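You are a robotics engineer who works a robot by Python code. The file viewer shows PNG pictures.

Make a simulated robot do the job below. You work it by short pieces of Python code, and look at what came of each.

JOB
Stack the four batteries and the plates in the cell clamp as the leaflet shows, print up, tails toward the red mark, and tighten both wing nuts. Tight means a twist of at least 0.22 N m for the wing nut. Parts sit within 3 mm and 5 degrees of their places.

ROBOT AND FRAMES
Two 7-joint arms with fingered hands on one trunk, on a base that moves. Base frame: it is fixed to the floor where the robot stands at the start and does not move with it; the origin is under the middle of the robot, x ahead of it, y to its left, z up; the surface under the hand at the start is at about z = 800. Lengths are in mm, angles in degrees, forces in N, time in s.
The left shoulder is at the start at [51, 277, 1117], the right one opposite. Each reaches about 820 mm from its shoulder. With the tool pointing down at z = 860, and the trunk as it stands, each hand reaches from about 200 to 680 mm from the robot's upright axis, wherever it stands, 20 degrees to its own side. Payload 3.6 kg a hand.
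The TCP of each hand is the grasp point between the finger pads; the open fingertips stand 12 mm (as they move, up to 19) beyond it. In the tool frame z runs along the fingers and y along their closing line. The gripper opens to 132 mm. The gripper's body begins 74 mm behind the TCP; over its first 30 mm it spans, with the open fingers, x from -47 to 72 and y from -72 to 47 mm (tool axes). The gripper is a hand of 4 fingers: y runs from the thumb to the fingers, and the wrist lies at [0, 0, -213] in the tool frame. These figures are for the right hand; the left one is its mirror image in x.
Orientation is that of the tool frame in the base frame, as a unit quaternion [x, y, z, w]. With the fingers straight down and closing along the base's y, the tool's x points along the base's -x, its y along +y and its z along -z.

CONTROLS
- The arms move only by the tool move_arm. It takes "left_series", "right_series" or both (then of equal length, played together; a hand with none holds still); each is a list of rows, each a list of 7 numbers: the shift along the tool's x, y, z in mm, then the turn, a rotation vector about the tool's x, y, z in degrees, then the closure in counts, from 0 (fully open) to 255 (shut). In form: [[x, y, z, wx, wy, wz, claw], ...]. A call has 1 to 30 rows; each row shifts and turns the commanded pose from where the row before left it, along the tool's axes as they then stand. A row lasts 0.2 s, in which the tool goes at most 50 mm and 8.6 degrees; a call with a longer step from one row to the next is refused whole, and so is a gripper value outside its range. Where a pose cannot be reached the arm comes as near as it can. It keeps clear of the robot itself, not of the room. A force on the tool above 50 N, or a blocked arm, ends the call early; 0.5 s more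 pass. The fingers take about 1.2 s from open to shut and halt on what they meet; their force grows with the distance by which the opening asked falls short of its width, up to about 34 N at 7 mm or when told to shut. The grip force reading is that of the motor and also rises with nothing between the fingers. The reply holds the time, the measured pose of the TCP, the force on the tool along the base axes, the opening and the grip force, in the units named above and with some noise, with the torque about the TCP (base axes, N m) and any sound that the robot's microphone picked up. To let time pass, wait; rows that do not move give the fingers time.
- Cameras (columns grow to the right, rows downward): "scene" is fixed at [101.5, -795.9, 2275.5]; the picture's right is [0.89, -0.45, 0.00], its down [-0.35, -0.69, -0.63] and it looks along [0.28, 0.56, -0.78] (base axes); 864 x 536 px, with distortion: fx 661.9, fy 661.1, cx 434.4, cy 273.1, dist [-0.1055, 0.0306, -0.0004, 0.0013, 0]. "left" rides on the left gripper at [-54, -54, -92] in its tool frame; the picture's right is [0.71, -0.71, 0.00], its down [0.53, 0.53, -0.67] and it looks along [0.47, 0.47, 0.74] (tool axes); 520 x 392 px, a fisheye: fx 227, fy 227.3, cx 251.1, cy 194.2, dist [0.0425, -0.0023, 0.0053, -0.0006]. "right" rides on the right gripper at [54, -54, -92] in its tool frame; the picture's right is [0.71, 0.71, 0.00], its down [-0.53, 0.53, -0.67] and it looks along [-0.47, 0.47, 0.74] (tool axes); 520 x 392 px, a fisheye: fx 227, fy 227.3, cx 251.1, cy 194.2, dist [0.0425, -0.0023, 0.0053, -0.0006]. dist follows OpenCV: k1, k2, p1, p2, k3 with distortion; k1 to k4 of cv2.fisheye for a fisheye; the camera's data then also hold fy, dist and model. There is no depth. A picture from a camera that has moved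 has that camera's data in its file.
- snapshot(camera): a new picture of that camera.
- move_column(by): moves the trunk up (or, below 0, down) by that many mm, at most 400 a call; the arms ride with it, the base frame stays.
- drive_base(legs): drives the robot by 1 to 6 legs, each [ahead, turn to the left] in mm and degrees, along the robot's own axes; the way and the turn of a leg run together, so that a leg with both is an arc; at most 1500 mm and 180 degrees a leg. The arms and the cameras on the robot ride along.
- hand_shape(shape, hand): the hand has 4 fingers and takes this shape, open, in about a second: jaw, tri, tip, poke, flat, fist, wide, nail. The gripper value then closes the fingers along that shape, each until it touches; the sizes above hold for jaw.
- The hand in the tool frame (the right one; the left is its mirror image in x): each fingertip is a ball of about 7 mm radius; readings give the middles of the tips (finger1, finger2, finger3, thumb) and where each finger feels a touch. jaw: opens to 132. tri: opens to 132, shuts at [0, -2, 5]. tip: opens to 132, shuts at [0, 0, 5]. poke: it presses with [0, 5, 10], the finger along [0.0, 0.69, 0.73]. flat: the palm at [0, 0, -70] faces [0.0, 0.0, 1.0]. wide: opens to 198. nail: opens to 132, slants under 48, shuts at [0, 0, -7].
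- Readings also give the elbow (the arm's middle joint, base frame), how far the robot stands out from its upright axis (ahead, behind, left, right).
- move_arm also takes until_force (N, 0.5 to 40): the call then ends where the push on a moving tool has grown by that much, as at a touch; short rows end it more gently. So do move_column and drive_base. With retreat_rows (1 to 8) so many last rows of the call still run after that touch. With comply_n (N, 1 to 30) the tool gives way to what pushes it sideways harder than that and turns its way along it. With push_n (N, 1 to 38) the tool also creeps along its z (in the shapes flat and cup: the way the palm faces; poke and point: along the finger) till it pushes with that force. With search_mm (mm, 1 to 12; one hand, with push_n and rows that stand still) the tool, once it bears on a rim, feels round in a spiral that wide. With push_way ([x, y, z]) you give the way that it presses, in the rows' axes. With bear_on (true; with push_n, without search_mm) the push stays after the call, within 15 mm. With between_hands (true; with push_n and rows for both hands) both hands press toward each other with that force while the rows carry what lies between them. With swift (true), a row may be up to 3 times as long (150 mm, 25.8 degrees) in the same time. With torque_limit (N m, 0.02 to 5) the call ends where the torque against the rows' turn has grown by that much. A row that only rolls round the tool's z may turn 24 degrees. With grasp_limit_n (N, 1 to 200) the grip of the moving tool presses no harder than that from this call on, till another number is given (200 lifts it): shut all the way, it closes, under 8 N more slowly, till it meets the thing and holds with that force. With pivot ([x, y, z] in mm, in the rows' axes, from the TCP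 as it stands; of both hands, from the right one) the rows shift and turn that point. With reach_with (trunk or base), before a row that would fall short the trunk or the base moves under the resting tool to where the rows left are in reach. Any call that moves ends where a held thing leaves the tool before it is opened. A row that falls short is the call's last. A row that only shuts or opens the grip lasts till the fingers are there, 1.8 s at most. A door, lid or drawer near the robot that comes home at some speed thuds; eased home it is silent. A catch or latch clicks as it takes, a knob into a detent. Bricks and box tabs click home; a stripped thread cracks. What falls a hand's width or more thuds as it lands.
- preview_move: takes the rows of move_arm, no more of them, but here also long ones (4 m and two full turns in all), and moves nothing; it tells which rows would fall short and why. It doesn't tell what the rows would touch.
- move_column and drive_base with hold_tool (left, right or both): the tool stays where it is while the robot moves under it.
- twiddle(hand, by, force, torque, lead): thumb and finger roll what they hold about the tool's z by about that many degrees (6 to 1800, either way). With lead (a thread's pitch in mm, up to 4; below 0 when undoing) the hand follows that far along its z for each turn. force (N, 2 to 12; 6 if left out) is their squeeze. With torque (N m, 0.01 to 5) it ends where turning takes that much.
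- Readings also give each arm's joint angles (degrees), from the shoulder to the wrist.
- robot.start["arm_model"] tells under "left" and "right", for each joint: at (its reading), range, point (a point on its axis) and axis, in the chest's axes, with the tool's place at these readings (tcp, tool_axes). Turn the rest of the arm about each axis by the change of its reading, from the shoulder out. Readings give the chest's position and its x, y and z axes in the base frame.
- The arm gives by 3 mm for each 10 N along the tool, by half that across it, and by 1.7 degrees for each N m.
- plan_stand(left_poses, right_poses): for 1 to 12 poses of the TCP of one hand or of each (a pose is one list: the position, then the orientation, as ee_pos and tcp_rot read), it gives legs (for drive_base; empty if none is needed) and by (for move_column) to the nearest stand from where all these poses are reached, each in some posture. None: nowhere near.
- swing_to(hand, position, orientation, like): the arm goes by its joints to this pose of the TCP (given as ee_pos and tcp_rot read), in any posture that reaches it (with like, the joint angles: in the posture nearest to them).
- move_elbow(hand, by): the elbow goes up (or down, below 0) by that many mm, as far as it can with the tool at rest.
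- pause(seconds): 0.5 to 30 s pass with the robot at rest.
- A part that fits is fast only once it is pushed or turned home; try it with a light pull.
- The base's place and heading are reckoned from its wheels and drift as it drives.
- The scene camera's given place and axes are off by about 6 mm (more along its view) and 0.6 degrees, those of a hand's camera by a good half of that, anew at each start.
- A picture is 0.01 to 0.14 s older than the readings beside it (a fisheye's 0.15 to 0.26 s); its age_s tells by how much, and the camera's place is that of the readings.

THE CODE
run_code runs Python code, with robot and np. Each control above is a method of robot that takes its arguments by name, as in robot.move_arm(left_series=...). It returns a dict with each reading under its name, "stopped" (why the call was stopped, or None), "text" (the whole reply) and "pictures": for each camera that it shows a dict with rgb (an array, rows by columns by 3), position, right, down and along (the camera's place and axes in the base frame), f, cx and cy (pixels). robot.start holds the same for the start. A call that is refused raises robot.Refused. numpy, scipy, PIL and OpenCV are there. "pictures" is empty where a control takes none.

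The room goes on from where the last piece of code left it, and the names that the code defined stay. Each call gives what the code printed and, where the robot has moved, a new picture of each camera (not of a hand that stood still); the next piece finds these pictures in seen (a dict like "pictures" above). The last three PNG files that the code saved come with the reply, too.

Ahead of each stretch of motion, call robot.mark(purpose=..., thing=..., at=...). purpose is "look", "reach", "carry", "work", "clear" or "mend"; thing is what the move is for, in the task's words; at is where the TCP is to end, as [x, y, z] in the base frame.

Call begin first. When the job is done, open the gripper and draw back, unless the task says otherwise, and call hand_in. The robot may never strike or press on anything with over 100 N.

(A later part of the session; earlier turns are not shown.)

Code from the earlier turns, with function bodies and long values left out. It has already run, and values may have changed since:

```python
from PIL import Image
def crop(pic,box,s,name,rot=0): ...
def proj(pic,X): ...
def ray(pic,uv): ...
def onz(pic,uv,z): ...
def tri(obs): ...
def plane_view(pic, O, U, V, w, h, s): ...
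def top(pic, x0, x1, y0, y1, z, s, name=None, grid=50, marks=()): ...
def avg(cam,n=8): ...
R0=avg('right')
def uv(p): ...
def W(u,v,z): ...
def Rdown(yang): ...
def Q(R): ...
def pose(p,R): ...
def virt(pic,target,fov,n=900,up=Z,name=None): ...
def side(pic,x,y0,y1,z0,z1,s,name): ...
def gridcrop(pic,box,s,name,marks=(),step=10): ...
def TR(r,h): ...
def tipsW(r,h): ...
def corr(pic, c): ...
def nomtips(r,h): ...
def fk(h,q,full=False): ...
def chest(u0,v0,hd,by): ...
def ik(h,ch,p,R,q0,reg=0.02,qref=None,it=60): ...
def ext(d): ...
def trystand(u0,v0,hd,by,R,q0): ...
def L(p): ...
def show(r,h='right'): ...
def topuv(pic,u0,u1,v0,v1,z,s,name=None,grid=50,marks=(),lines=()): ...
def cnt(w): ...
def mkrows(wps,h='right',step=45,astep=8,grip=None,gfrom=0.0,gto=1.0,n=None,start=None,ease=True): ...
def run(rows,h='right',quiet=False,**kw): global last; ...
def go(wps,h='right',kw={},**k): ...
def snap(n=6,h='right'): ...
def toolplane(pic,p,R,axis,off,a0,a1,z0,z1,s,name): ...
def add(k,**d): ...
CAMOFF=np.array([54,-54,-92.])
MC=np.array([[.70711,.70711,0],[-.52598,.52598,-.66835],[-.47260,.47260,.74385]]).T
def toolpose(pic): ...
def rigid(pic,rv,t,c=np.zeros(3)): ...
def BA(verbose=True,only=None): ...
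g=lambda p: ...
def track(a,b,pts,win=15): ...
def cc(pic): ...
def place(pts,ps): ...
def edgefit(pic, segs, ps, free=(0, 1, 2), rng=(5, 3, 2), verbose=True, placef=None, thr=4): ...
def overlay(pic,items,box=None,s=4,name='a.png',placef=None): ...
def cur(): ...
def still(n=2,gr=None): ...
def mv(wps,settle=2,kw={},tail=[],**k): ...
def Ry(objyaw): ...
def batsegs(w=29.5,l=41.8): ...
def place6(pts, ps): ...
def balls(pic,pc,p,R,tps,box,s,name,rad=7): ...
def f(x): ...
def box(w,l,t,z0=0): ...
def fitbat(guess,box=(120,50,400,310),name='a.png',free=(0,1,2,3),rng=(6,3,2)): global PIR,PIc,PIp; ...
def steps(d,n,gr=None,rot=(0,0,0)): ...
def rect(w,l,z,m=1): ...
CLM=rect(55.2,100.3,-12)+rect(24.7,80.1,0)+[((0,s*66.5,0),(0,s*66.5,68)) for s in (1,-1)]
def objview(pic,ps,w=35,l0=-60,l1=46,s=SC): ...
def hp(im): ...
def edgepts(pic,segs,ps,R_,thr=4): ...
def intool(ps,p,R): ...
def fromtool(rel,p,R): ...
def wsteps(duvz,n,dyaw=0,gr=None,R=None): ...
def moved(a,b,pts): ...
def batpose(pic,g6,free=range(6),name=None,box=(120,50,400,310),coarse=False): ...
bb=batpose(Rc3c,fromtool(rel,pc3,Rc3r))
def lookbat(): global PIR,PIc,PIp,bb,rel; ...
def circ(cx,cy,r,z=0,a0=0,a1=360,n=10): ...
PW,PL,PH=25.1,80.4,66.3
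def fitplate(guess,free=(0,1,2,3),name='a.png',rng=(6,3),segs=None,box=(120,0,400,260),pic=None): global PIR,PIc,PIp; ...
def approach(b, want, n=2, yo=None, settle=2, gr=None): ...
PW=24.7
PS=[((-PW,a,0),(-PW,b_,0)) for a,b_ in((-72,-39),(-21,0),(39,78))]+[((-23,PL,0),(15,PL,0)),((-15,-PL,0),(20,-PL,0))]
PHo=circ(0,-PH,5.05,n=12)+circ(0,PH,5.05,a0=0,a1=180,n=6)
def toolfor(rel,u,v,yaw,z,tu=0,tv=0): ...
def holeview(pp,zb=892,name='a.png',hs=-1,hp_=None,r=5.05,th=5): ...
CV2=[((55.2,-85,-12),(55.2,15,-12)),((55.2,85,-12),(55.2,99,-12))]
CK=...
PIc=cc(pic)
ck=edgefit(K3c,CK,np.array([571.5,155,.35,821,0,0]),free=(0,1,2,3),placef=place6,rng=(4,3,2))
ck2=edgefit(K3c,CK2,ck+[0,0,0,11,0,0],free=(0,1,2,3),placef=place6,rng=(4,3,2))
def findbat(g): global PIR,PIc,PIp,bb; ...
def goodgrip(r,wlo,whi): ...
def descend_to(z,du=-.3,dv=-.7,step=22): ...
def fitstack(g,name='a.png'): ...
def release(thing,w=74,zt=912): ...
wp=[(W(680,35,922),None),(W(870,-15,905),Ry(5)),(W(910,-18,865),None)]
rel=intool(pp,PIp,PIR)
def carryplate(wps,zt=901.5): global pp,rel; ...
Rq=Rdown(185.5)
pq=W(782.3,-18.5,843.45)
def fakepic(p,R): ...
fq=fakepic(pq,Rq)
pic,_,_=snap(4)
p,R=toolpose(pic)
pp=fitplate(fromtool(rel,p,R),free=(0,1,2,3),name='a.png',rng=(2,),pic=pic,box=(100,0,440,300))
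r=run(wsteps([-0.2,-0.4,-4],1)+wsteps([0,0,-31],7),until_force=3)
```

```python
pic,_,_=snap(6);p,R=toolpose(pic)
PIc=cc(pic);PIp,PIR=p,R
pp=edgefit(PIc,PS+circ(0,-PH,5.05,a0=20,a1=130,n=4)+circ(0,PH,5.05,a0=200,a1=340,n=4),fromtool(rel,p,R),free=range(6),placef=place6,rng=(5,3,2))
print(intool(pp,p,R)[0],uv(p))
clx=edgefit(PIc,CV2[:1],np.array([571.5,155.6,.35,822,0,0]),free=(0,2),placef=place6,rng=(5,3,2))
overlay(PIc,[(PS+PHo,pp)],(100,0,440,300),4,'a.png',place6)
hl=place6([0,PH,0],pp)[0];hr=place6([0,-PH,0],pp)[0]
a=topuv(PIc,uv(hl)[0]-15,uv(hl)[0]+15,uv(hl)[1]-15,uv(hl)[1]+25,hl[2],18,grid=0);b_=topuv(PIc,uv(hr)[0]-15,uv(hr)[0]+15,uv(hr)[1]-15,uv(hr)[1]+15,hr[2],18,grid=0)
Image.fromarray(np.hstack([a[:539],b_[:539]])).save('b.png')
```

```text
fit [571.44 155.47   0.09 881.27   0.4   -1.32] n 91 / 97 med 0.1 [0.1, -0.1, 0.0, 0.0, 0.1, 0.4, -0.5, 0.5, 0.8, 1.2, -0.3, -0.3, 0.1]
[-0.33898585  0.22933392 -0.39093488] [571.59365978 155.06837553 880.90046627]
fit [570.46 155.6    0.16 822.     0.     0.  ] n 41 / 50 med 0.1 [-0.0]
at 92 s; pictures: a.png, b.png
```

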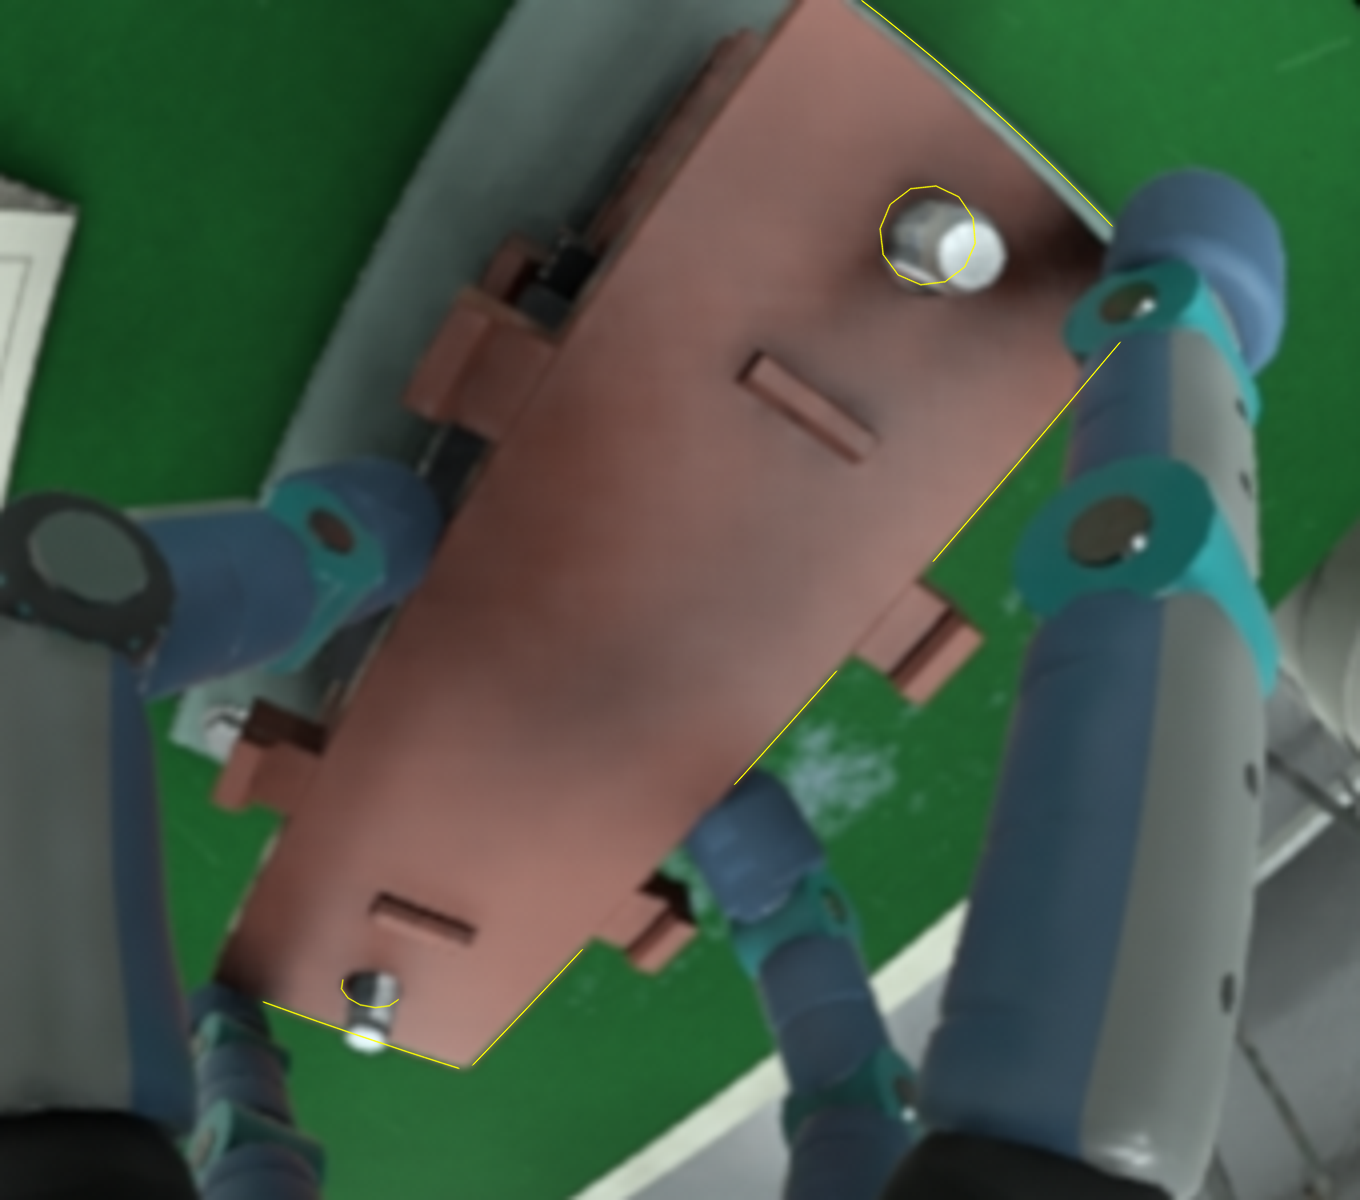

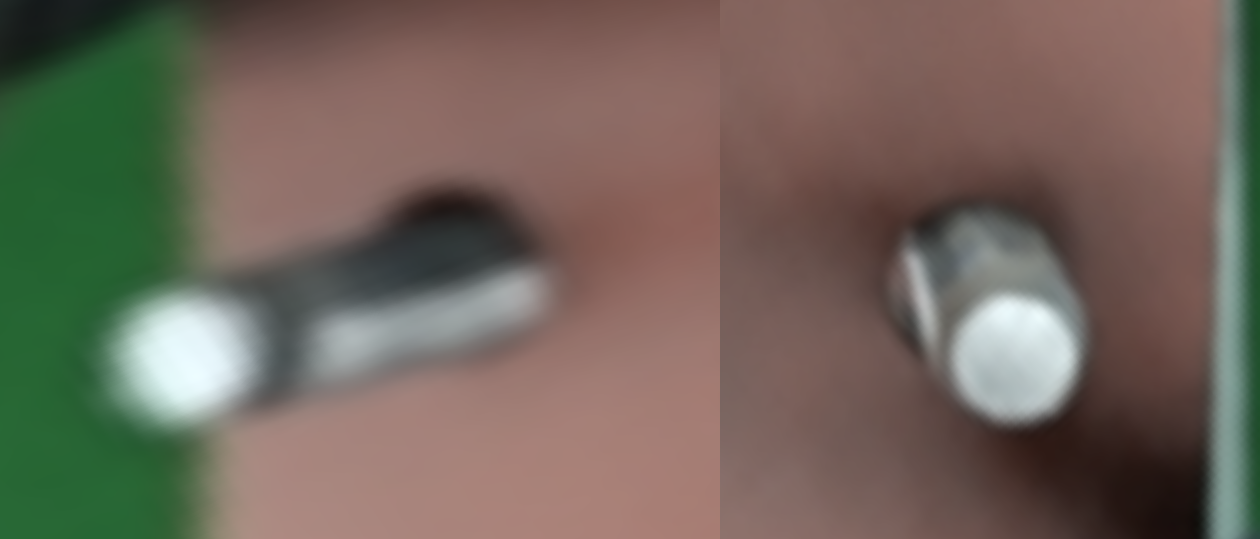

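```python
r=run(wsteps([-0.8,-0.6,0],1,0.2)+wsteps([0,0,-26.5],6),until_force=3)
```

```text
t 93.7 stop: None | uvz [573.3 154.2 856.5] yaw 186.6 zax [ 0.014 -0.047 -0.999] F [ 0.1  0.6 -0.3] M [ 0.02 -0.04  0.03] w 48.0 gf 3.0
   q [67.1, 34.6, -102.5, 101.0, 65.5, -61.6, -33.3] elbow [ 719.  -28. 1229.] tips [[84.9, -0.3, -0.9], [0.1, 30.6, 4.8], [-90.1, 0.2, -4.6], [0.1, -30.6, 5.4]] {'right_touch': [None, [-0.2, 26.3, 5.7], None, [1.0, -25.6, 4.9]]}
   >> ["right joints allow a turn about the tool's z of: [270.0, -150.0]"]
at 94 s; pictures: scene, right
```

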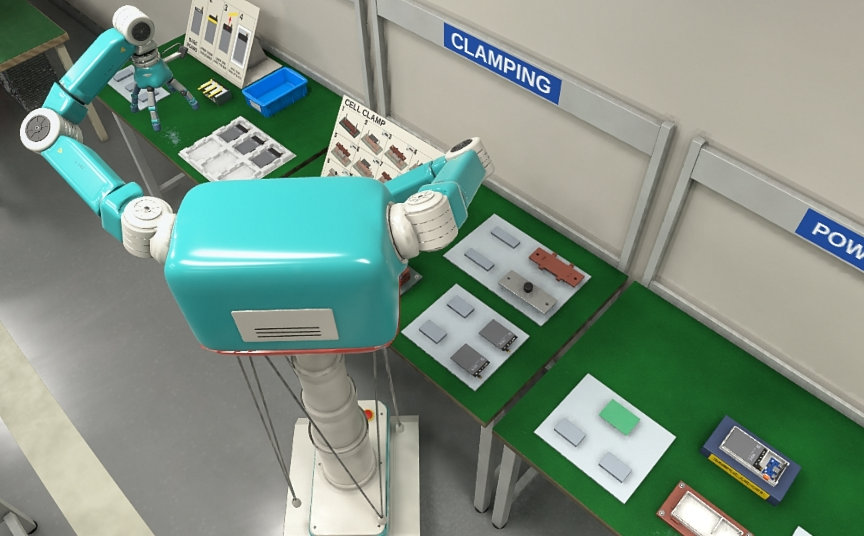

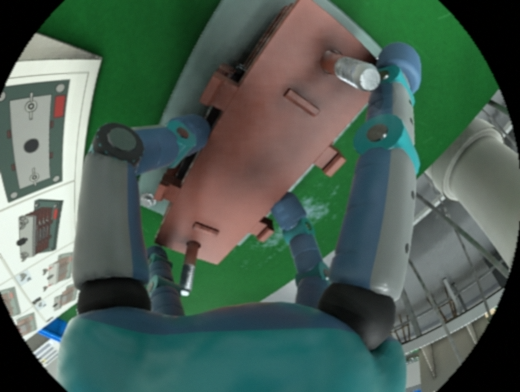

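```python
run(wsteps([0,0,-2.5],1),quiet=True)
release('second plate',w=76)
K7,_,_=snap(4);K7c=cc(K7)
CK3=[((-22,-PL,0),(22,-PL,0)),((-22,PL,0),(-8,PL,0)),((8,PL,0),(22,PL,0)),((-PW,50,0),(-PW,78,0)),((-PW,-78,0),(-PW,-46,0)),((PW+.2,-76,0),(PW+.2,-46,0)),((PW+.2,50,0),(PW+.2,76,0))]
ck=edgefit(K7c,CK,np.array([571.5,155,.35,821,0,0]),free=(0,1,2,3),placef=place6,rng=(4,3,2))
ck2=edgefit(K7c,CK3,ck+[0,0,0,24.4,0,0],free=(0,1,2,3),placef=place6,rng=(3,2,2))
topuv(K7c,510,640,50,260,ck2[3],6,'b.png',grid=10,marks=[ck[:2]]);
robot.mark(purpose='reach',thing='third battery',at=L(W(620,-228,822)))
wp=[(W(595,-40,912),None),(W(618,-215,885),Ry(1)),(W(620,-227.5,852),None)]
mv(wp,grip=cnt(78))
findbat([620,-227.5,1,820.3])
```

```text
>> ["right joints allow a turn about the tool's z of: [270.0, -150.0]"]
t 97.0 stop: None | uvz [574.3 154.3 911.1] yaw 186.6 zax [ 0.015 -0.044 -0.999] F [-0.6  0.1 -0.2] M [-0.   -0.01  0.  ] w 76.4 gf 0.1
   q [72.1, 39.1, -99.4, 109.2, 69.7, -65.9, -31.8] elbow [ 732.  -34. 1263.] tips [[94.2, -0.1, -8.7], [0.0, 45.3, 5.1], [-96.5, 0.4, -8.8], [-0.6, -44.7, 6.1]] {}
   >> ["right joints allow a turn about the tool's z of: [240.0, -150.0]"]
fit [571.13 155.32   0.25 822.28   0.     0.  ] n 201 / 243 med 0.1 [-0.0, -0.0, -0.0, -0.1]
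fit [571.37 154.97  -0.19 847.88   0.     0.  ] n 85 / 94 med 0.29 [0.1, 0.0, -0.2, 0.2, 0.9, -0.1, -1.2]
t 99.8 stop: None | uvz [ 619.3 -225.3  852.6] yaw 186.49 zax [-0.003  0.001 -1.   ] F [-0.   0.9  0.2] M [-0.01  0.01 -0.01] w 77.2 gf 0.1
   q [41.0, 90.7, -120.1, 128.0, 15.9, -34.4, -33.6] elbow [ 713. -333. 1321.] tips [[94.2, -0.1, -8.7], [0.0, 45.3, 5.1], [-96.5, 0.4, -8.8], [-0.6, -44.7, 6.1]] {}
   >> ["right joints allow a turn about the tool's z of: [340.0, -160.0]"]
   cam-derived [ 620.1 -226.4  850.8] 186.56
bat [ 618.77 -227.85    1.08  821.07    0.      0.  ] med 0.11 [0.99, 0.98, 0.95, 0.88] 91
in tool [ 1.69  0.88 29.71] rel yaw -13.92
at 100 s; pictures: scene, right, b.png, a.png
```

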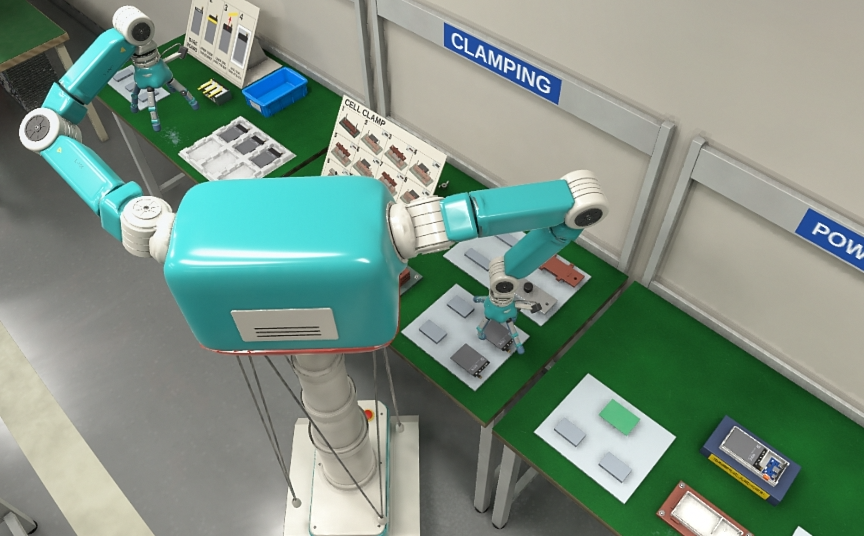

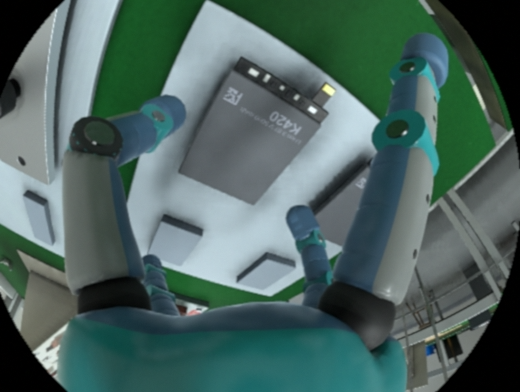

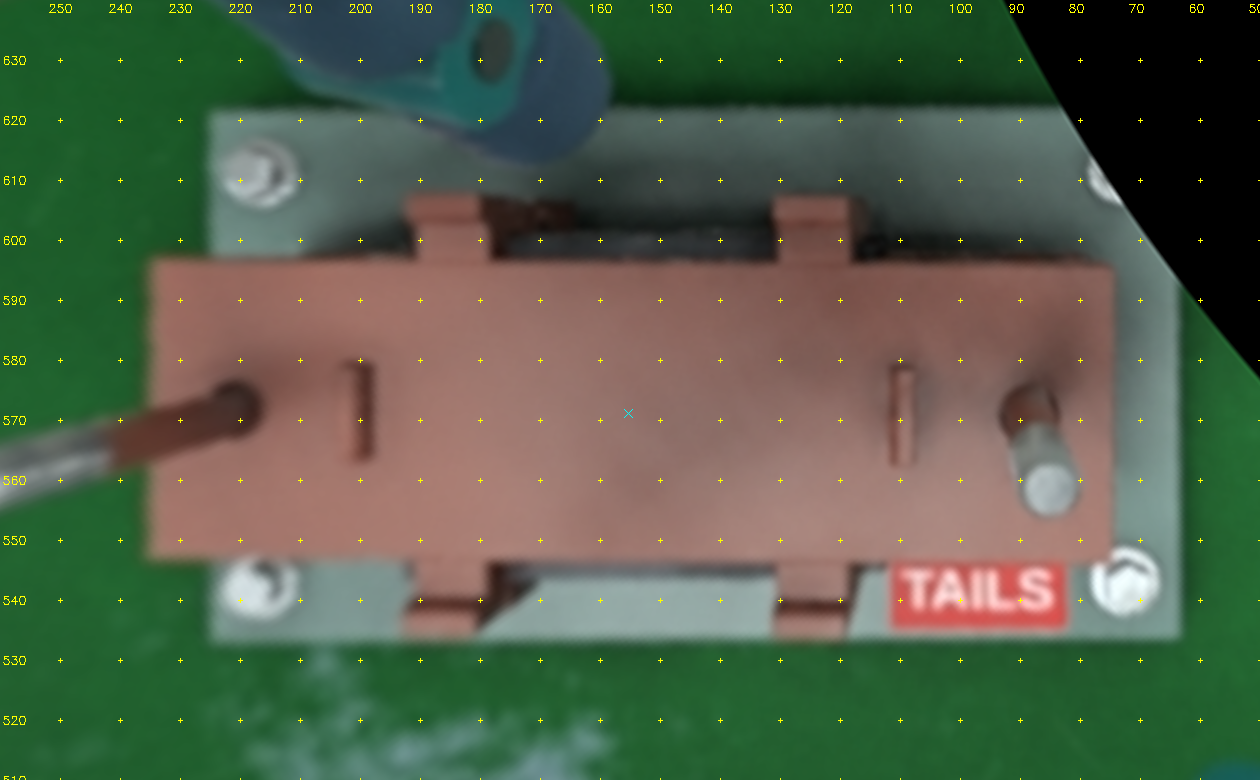

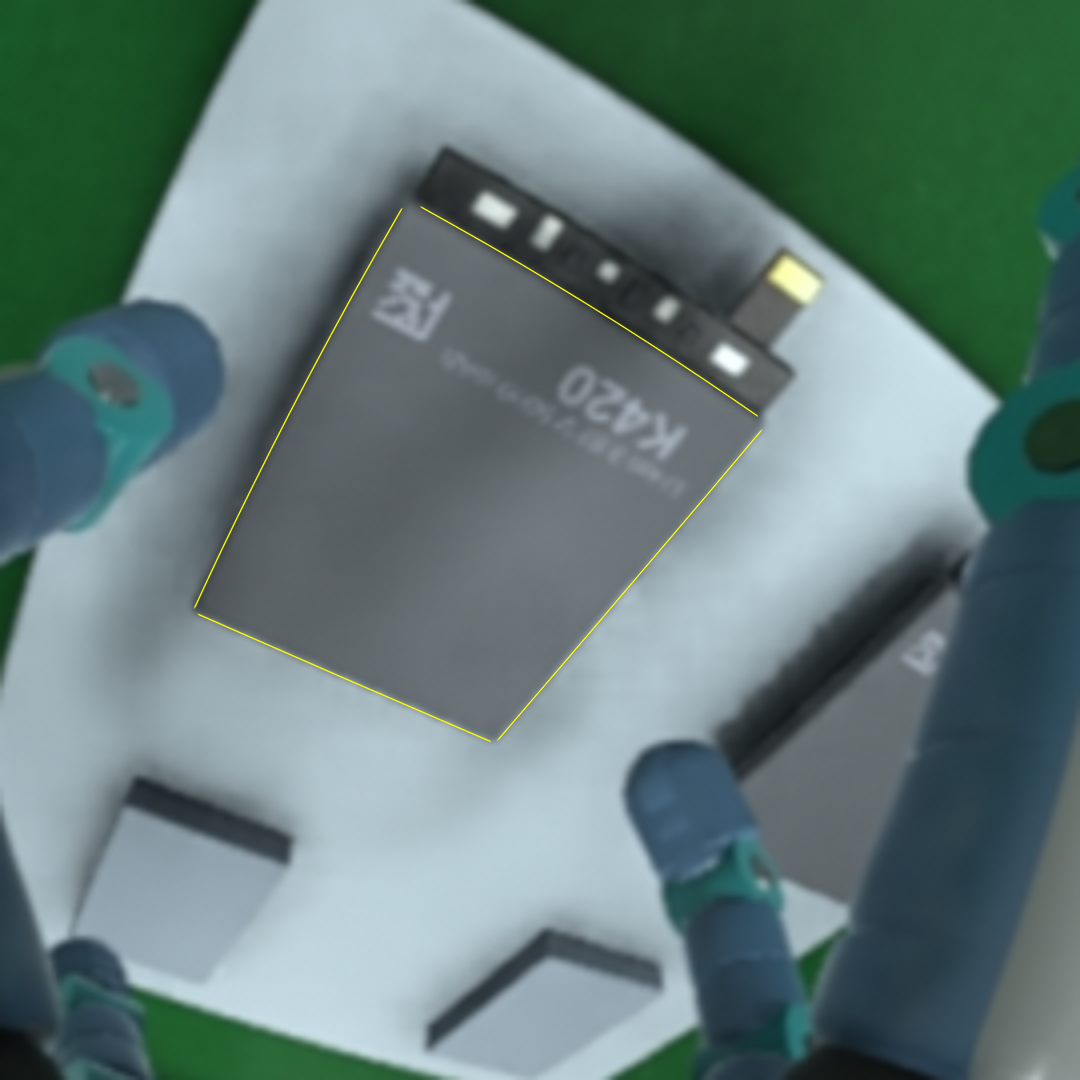

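```python
import inspect
STK=np.array([571.4,155.0,-0.2,847.5])
print(bb, uv(PIp))
approach(bb,[0,2.4,2.2]); findbat(bb)
```

```text
[ 618.77025462 -227.84586367    1.0801498   821.07240972    0.            0.        ] [ 620.11438061 -226.36338453  850.78023681]
t 100.6 stop: None | uvz [ 621.9 -227.7  824.9] yaw 186.49 zax [ 0.002  0.005 -1.   ] F [ 0.2 -0.2 -0.6] M [ 0.02  0.02 -0.01] w 77.2 gf 0.1
   q [36.9, 86.3, -117.9, 122.8, 12.3, -33.2, -29.8] elbow [ 712. -325. 1293.] tips [[94.2, -0.1, -8.7], [0.0, 45.3, 5.1], [-96.5, 0.4, -8.8], [-0.6, -44.7, 6.1]] {}
   >> ["right joints allow a turn about the tool's z of: [340.0, -170.0]"]
bat [ 619.66 -227.77    1.05  819.94    0.      0.  ] med 0.1 [1.0, 0.99, 0.88, 0.94] 90
in tool [-0.3  2.2  3. ] rel yaw -13.87
at 101 s; pictures: scene, right, a.png
```

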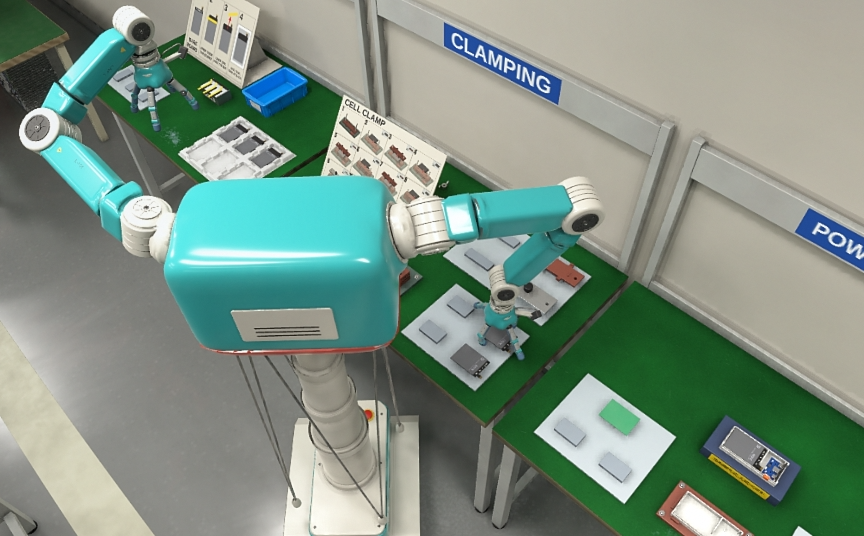

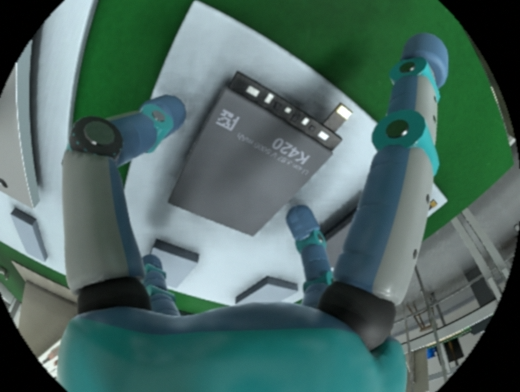

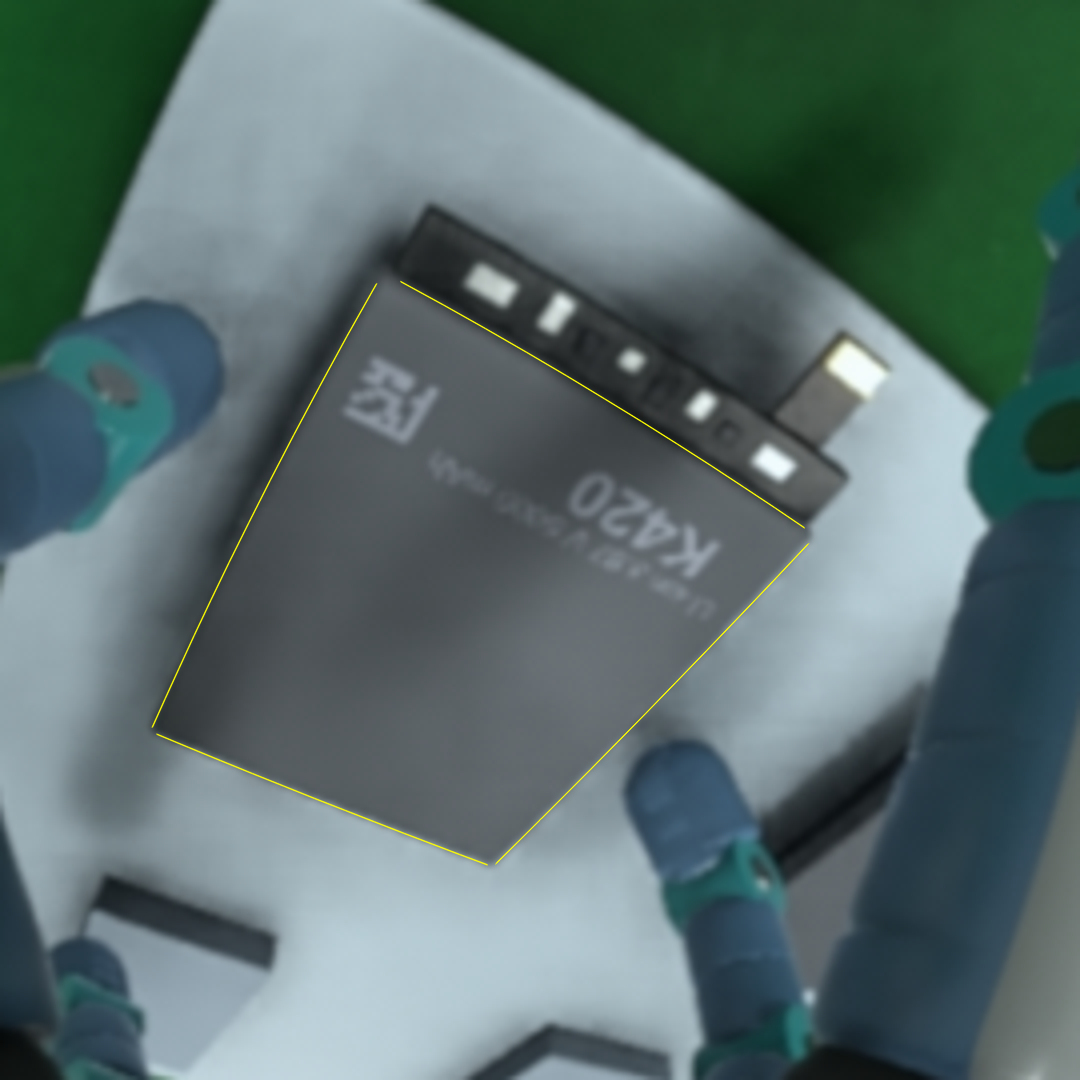

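```python
rel=intool(bb,PIp,PIR);rel=(rel[0]-np.array([0,0,1.1]),rel[1])
r=run(steps([0,0,1.1],1)+still(1,255)+still(1,255),grasp_limit_n=4)
print(goodgrip(r,55,62))
lookbat()
```

```text
t 102.5 stop: None | uvz [ 620.9 -229.   822. ] yaw 186.49 zax [ 0.002  0.005 -1.   ] F [0.2 1.5 0.2] M [-0.    0.02 -0.02] w 58.1 gf 3.7
   q [36.8, 86.1, -117.9, 122.6, 12.2, -33.2, -29.7] elbow [ 714. -326. 1294.] tips [[87.0, -0.3, -2.2], [-0.1, 36.0, 4.6], [-87.5, -0.9, -2.3], [-0.5, -34.8, 4.2]] {'right_touch': [None, [-0.7, 31.9, 4.9], None, [1.5, -30.0, 4.6]]}
   >> ["right joints allow a turn about the tool's z of: [340.0, -170.0]"]
True
bat [ 619.65 -229.06   -0.57  821.82    0.23   -0.14] med 0.1 [1.0, 0.99, 0.96, 0.95] 88
rel [0.26 1.77 1.4 ] tcp [ 621.4 -229.2  823.2]
at 102 s; pictures: scene, right
```

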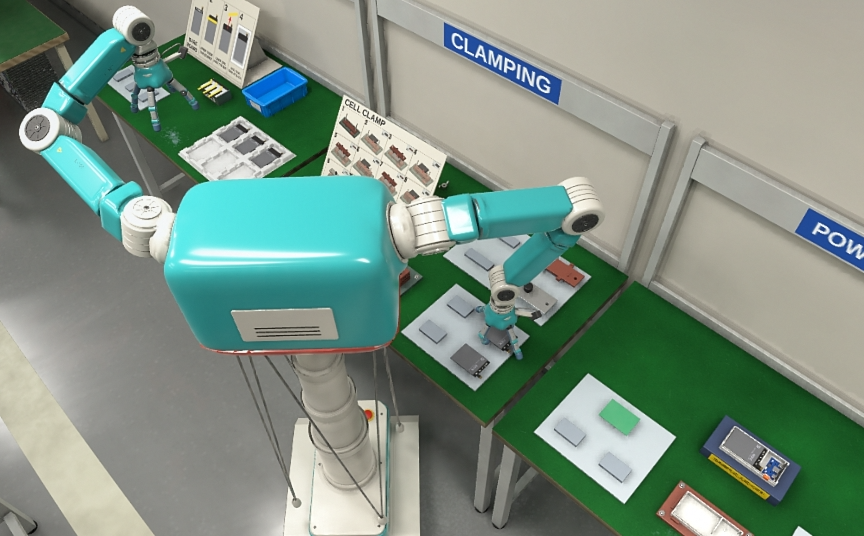

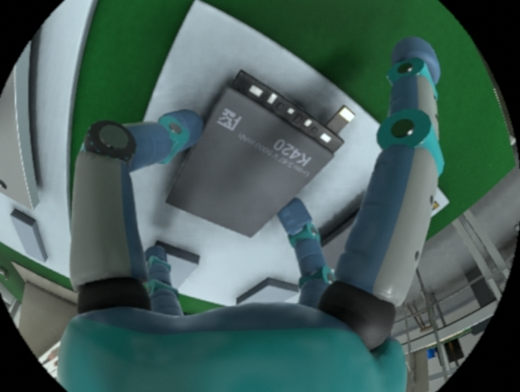

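```python
tp,tR=toolfor(rel,STK[0]-.3,STK[1]-.7,STK[2],905)
robot.mark(purpose='carry',thing='third battery',at=L(tp+W(0,0,STK[3]+5-905)))
mv([(W(621,-229,845),None),(W(612,-160,900),None),(W(585,50,917),tR),(tp+W(0,-8,6),tR),(tp,tR)],step=38)
lookbat()
```

```text
t 105.7 stop: None | uvz [573.1 158.  903.5] yaw 186.97 zax [ 0.002  0.001 -1.   ] F [ 0.9 -0.  -1.6] M [-0.01  0.03  0.  ] w 57.7 gf 4.2
   q [71.7, 39.7, -100.5, 109.3, 67.6, -62.7, -31.6] elbow [ 736.  -35. 1261.] tips [[84.2, 0.5, 0.3], [-0.1, 36.0, 4.6], [-84.0, 0.5, 0.2], [-0.5, -34.8, 4.2]] {'right_touch': [None, [-1.2, 31.4, 5.7], None, [1.1, -30.4, 4.9]]}
   >> ["right joints allow a turn about the tool's z of: [250.0, -150.0]"]
   cam-derived [573.6 156.8 901.5] 187.01
bat [572.06 157.01  -0.13 900.02   0.48  -0.01] med 0.1 [1.0, 0.98, 0.88, 0.93] 76
rel [0.17 1.54 1.47] tcp [573.6 156.8 901.5]
at 106 s; pictures: scene, right
```

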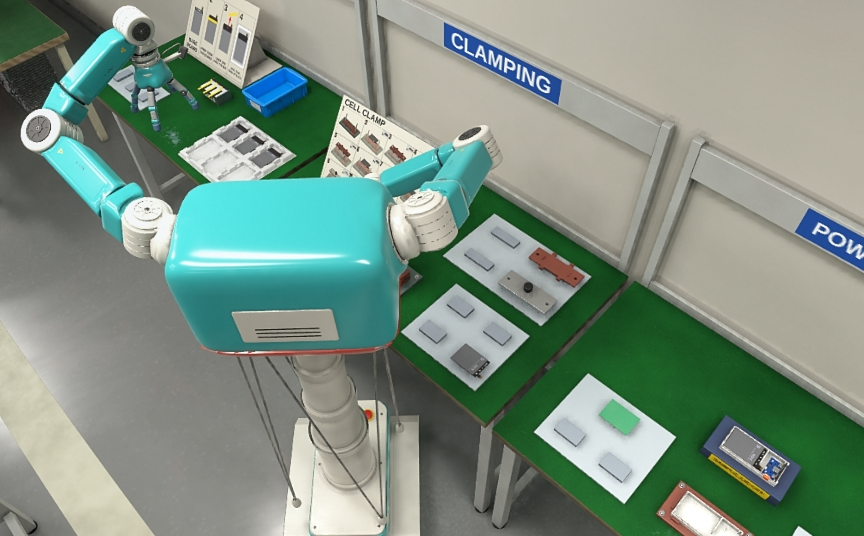

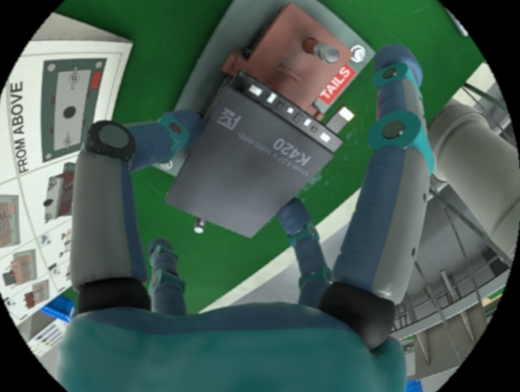

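```python
descend_to(STK[3]+5+6.5)
lookbat(); sk=fitstack(STK)
```

```text
t 106.8 stop: None | uvz [571.5 154.1 864.3] yaw 186.81 zax [-0.    -0.016 -1.   ] F [ 0.7 -0.  -0.9] M [ 0.01 -0.    0.02] w 57.7 gf 4.1
   q [67.8, 36.5, -102.2, 103.9, 64.8, -60.5, -32.6] elbow [ 725.  -32. 1237.] tips [[84.2, 0.5, 0.3], [-0.1, 36.0, 4.6], [-85.2, 0.2, -0.8], [-0.5, -34.8, 4.2]] {'right_touch': [None, [-1.6, 31.3, 5.2], None, [1.2, -29.5, 5.0]]}
   >> ["right joints allow a turn about the tool's z of: [270.0, -160.0]"]
bat [570.1  153.59  -0.16 861.36  -0.28   0.08] med 0.11 [1.0, 0.98, 0.86, 0.93] 74
rel [0.16 1.58 1.57] tcp [571.7 153.4 862.9]
fit [571.73 155.43  -0.45 847.63   0.     0.  ] n 54 / 57 med 0.19 [-0.0, 0.0, -0.7, 0.1, 0.2, -0.1, 0.1]
bat - plate [-1.63 -1.84  0.29 13.73]
at 107 s; pictures: scene, right, a.png
```

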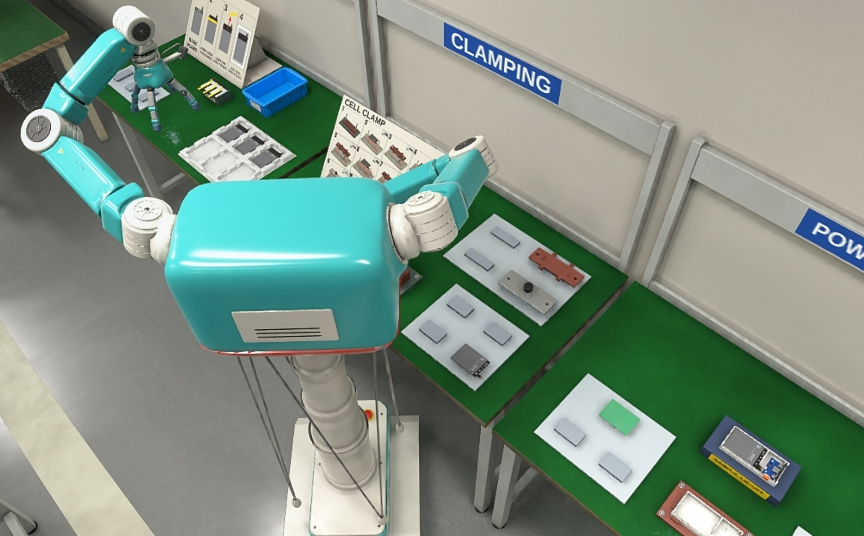

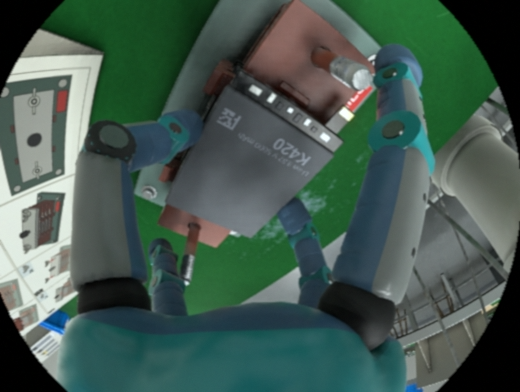

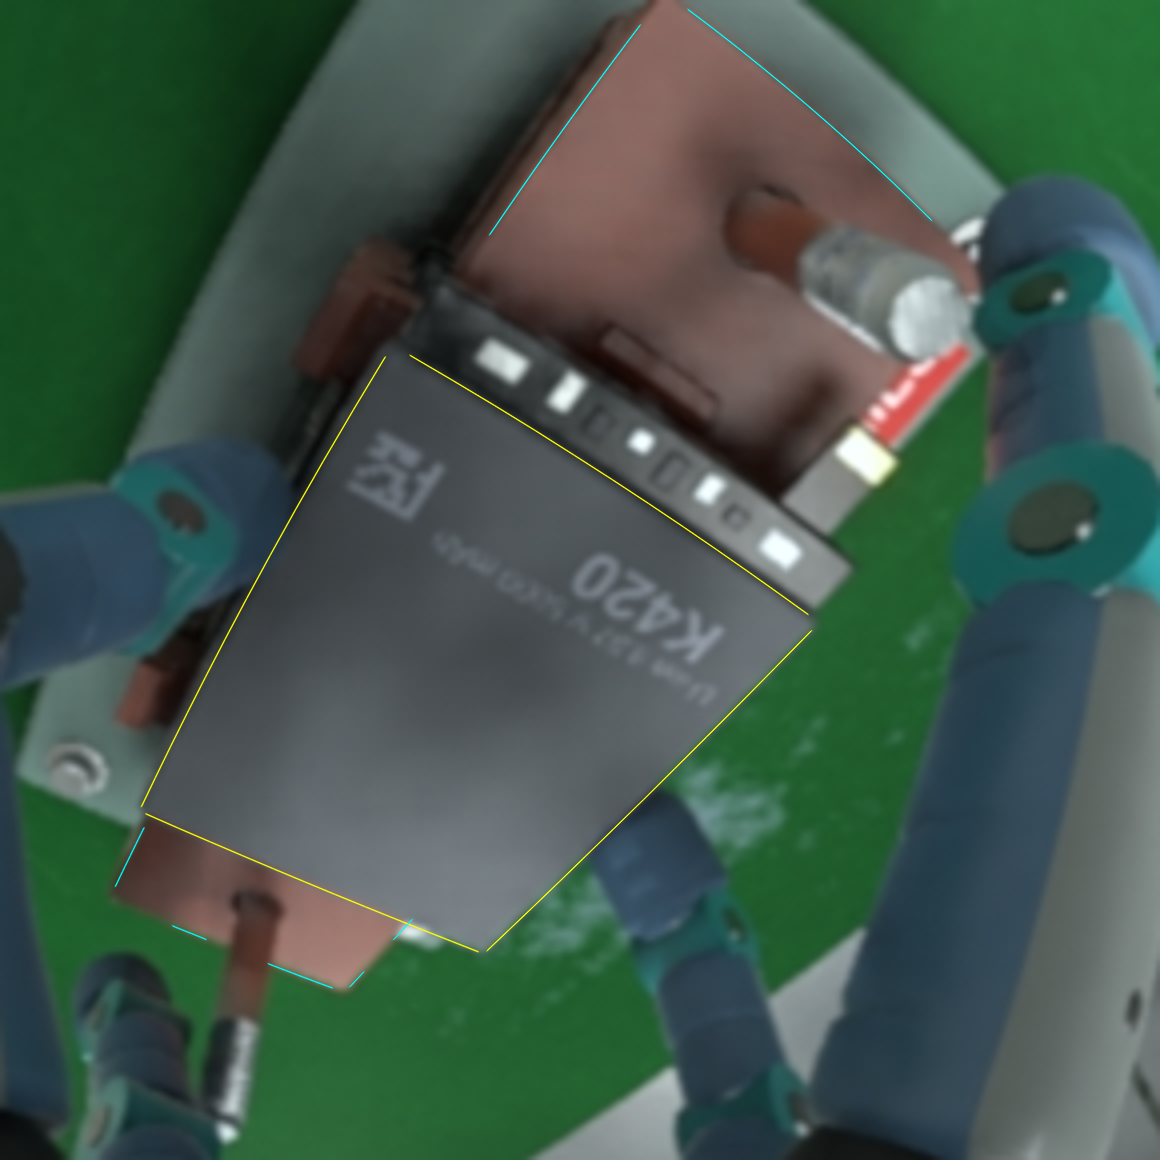

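```python
run(wsteps([1.3,1.2,-3],1,dyaw=-.2)+wsteps([0,0,-3],1)+still(2))
lookbat(); sk=fitstack(sk)
```

```text
t 107.7 stop: None | uvz [573.  155.4 857.3] yaw 186.97 zax [ 0.002 -0.012 -1.   ] F [ 0.1 -0.3 -0.3] M [ 0.02  0.   -0.03] w 57.7 gf 4.4
   q [67.2, 36.1, -102.3, 102.5, 64.7, -60.0, -33.3] elbow [ 722.  -32. 1230.] tips [[84.2, 0.5, 0.3], [-0.1, 36.0, 4.6], [-85.2, 0.2, -0.8], [-0.5, -34.8, 4.2]] {'right_touch': [None, [-1.0, 30.9, 5.0], None, [0.1, -29.9, 5.5]]}
   >> ["right joints allow a turn about the tool's z of: [270.0, -160.0]"]
bat [571.69 155.    -0.23 855.03  -0.3    0.01] med 0.11 [1.0, 0.98, 0.86, 0.93] 73
rel [0.16 1.57 1.55] tcp [573.3 154.8 856.6]
fit [571.52 155.35  -0.48 846.98   0.     0.  ] n 55 / 57 med 0.12 [0.0, 0.0, -0.2, 0.2, 0.5, -0.1, 0.0]
bat - plate [ 0.17 -0.36  0.26  8.05]
at 108 s; pictures: scene, right, a.png
```

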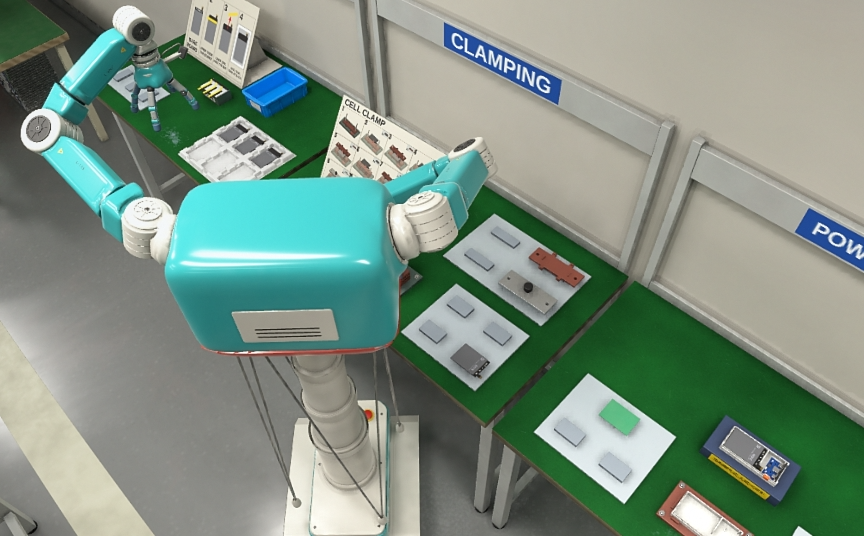

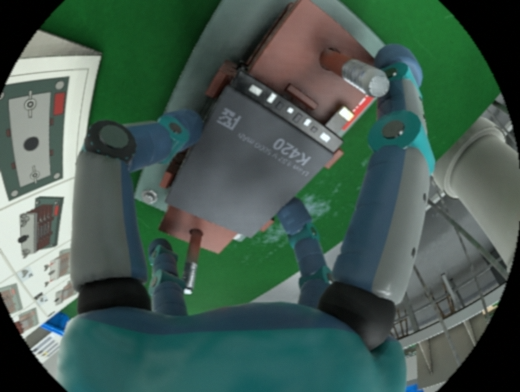

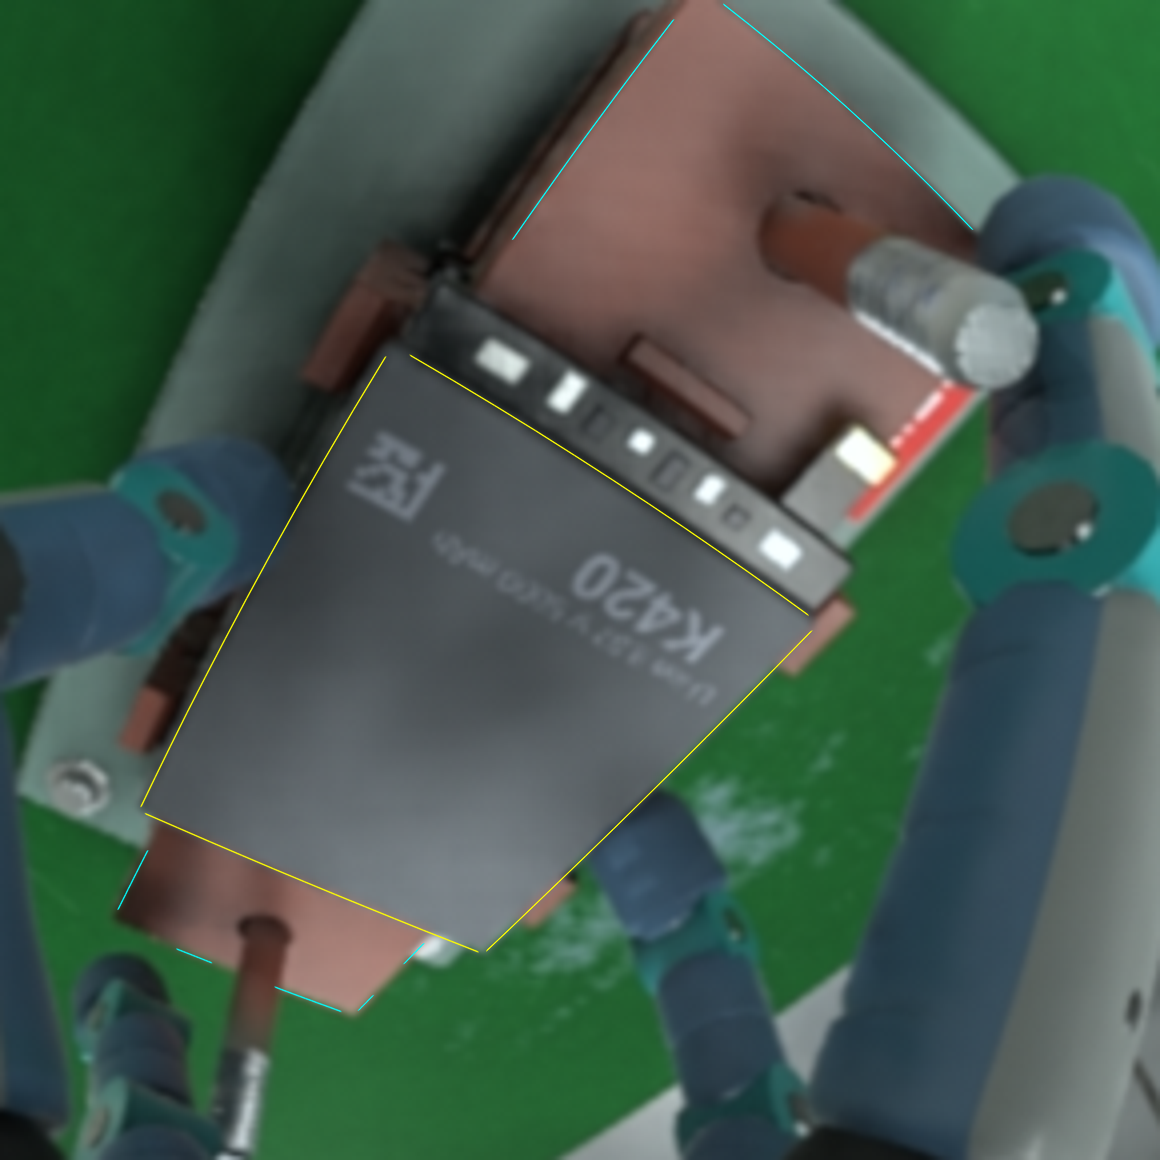

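```python
run(wsteps([-.3,-.2,-3.2],2)+still(2))
lookbat(); sk=fitstack(sk)
```

```text
t 108.6 stop: None | uvz [572.4 152.9 854.5] yaw 186.97 zax [ 0.002 -0.012 -1.   ] F [-0.3 -0.4 -0.2] M [ 0.02 -0.01 -0.02] w 57.7 gf 3.9
   q [67.0, 35.9, -102.4, 102.3, 64.4, -59.8, -33.4] elbow [ 721.  -33. 1229.] tips [[84.2, 0.5, 0.3], [-0.1, 36.0, 4.6], [-85.2, 0.2, -0.8], [-0.5, -34.8, 4.2]] {'right_touch': [None, [-0.7, 30.6, 4.7], None, [0.6, -29.8, 4.5]]}
   >> ["right joints allow a turn about the tool's z of: [280.0, -160.0]"]
bat [571.44 154.29  -0.2  852.68   0.25   0.27] med 0.14 [1.0, 0.98, 0.87, 0.92] 65
rel [0.21 1.49 1.42] tcp [572.9 154.2 854.1]
fit [571.43 155.51  -0.49 847.4    0.     0.  ] n 56 / 57 med 0.11 [-0.0, 0.0, -0.0, 0.5, 0.5, -0.1, 0.0]
bat - plate [ 0.01 -1.22  0.3   5.28]
at 109 s; pictures: scene, a.png
```

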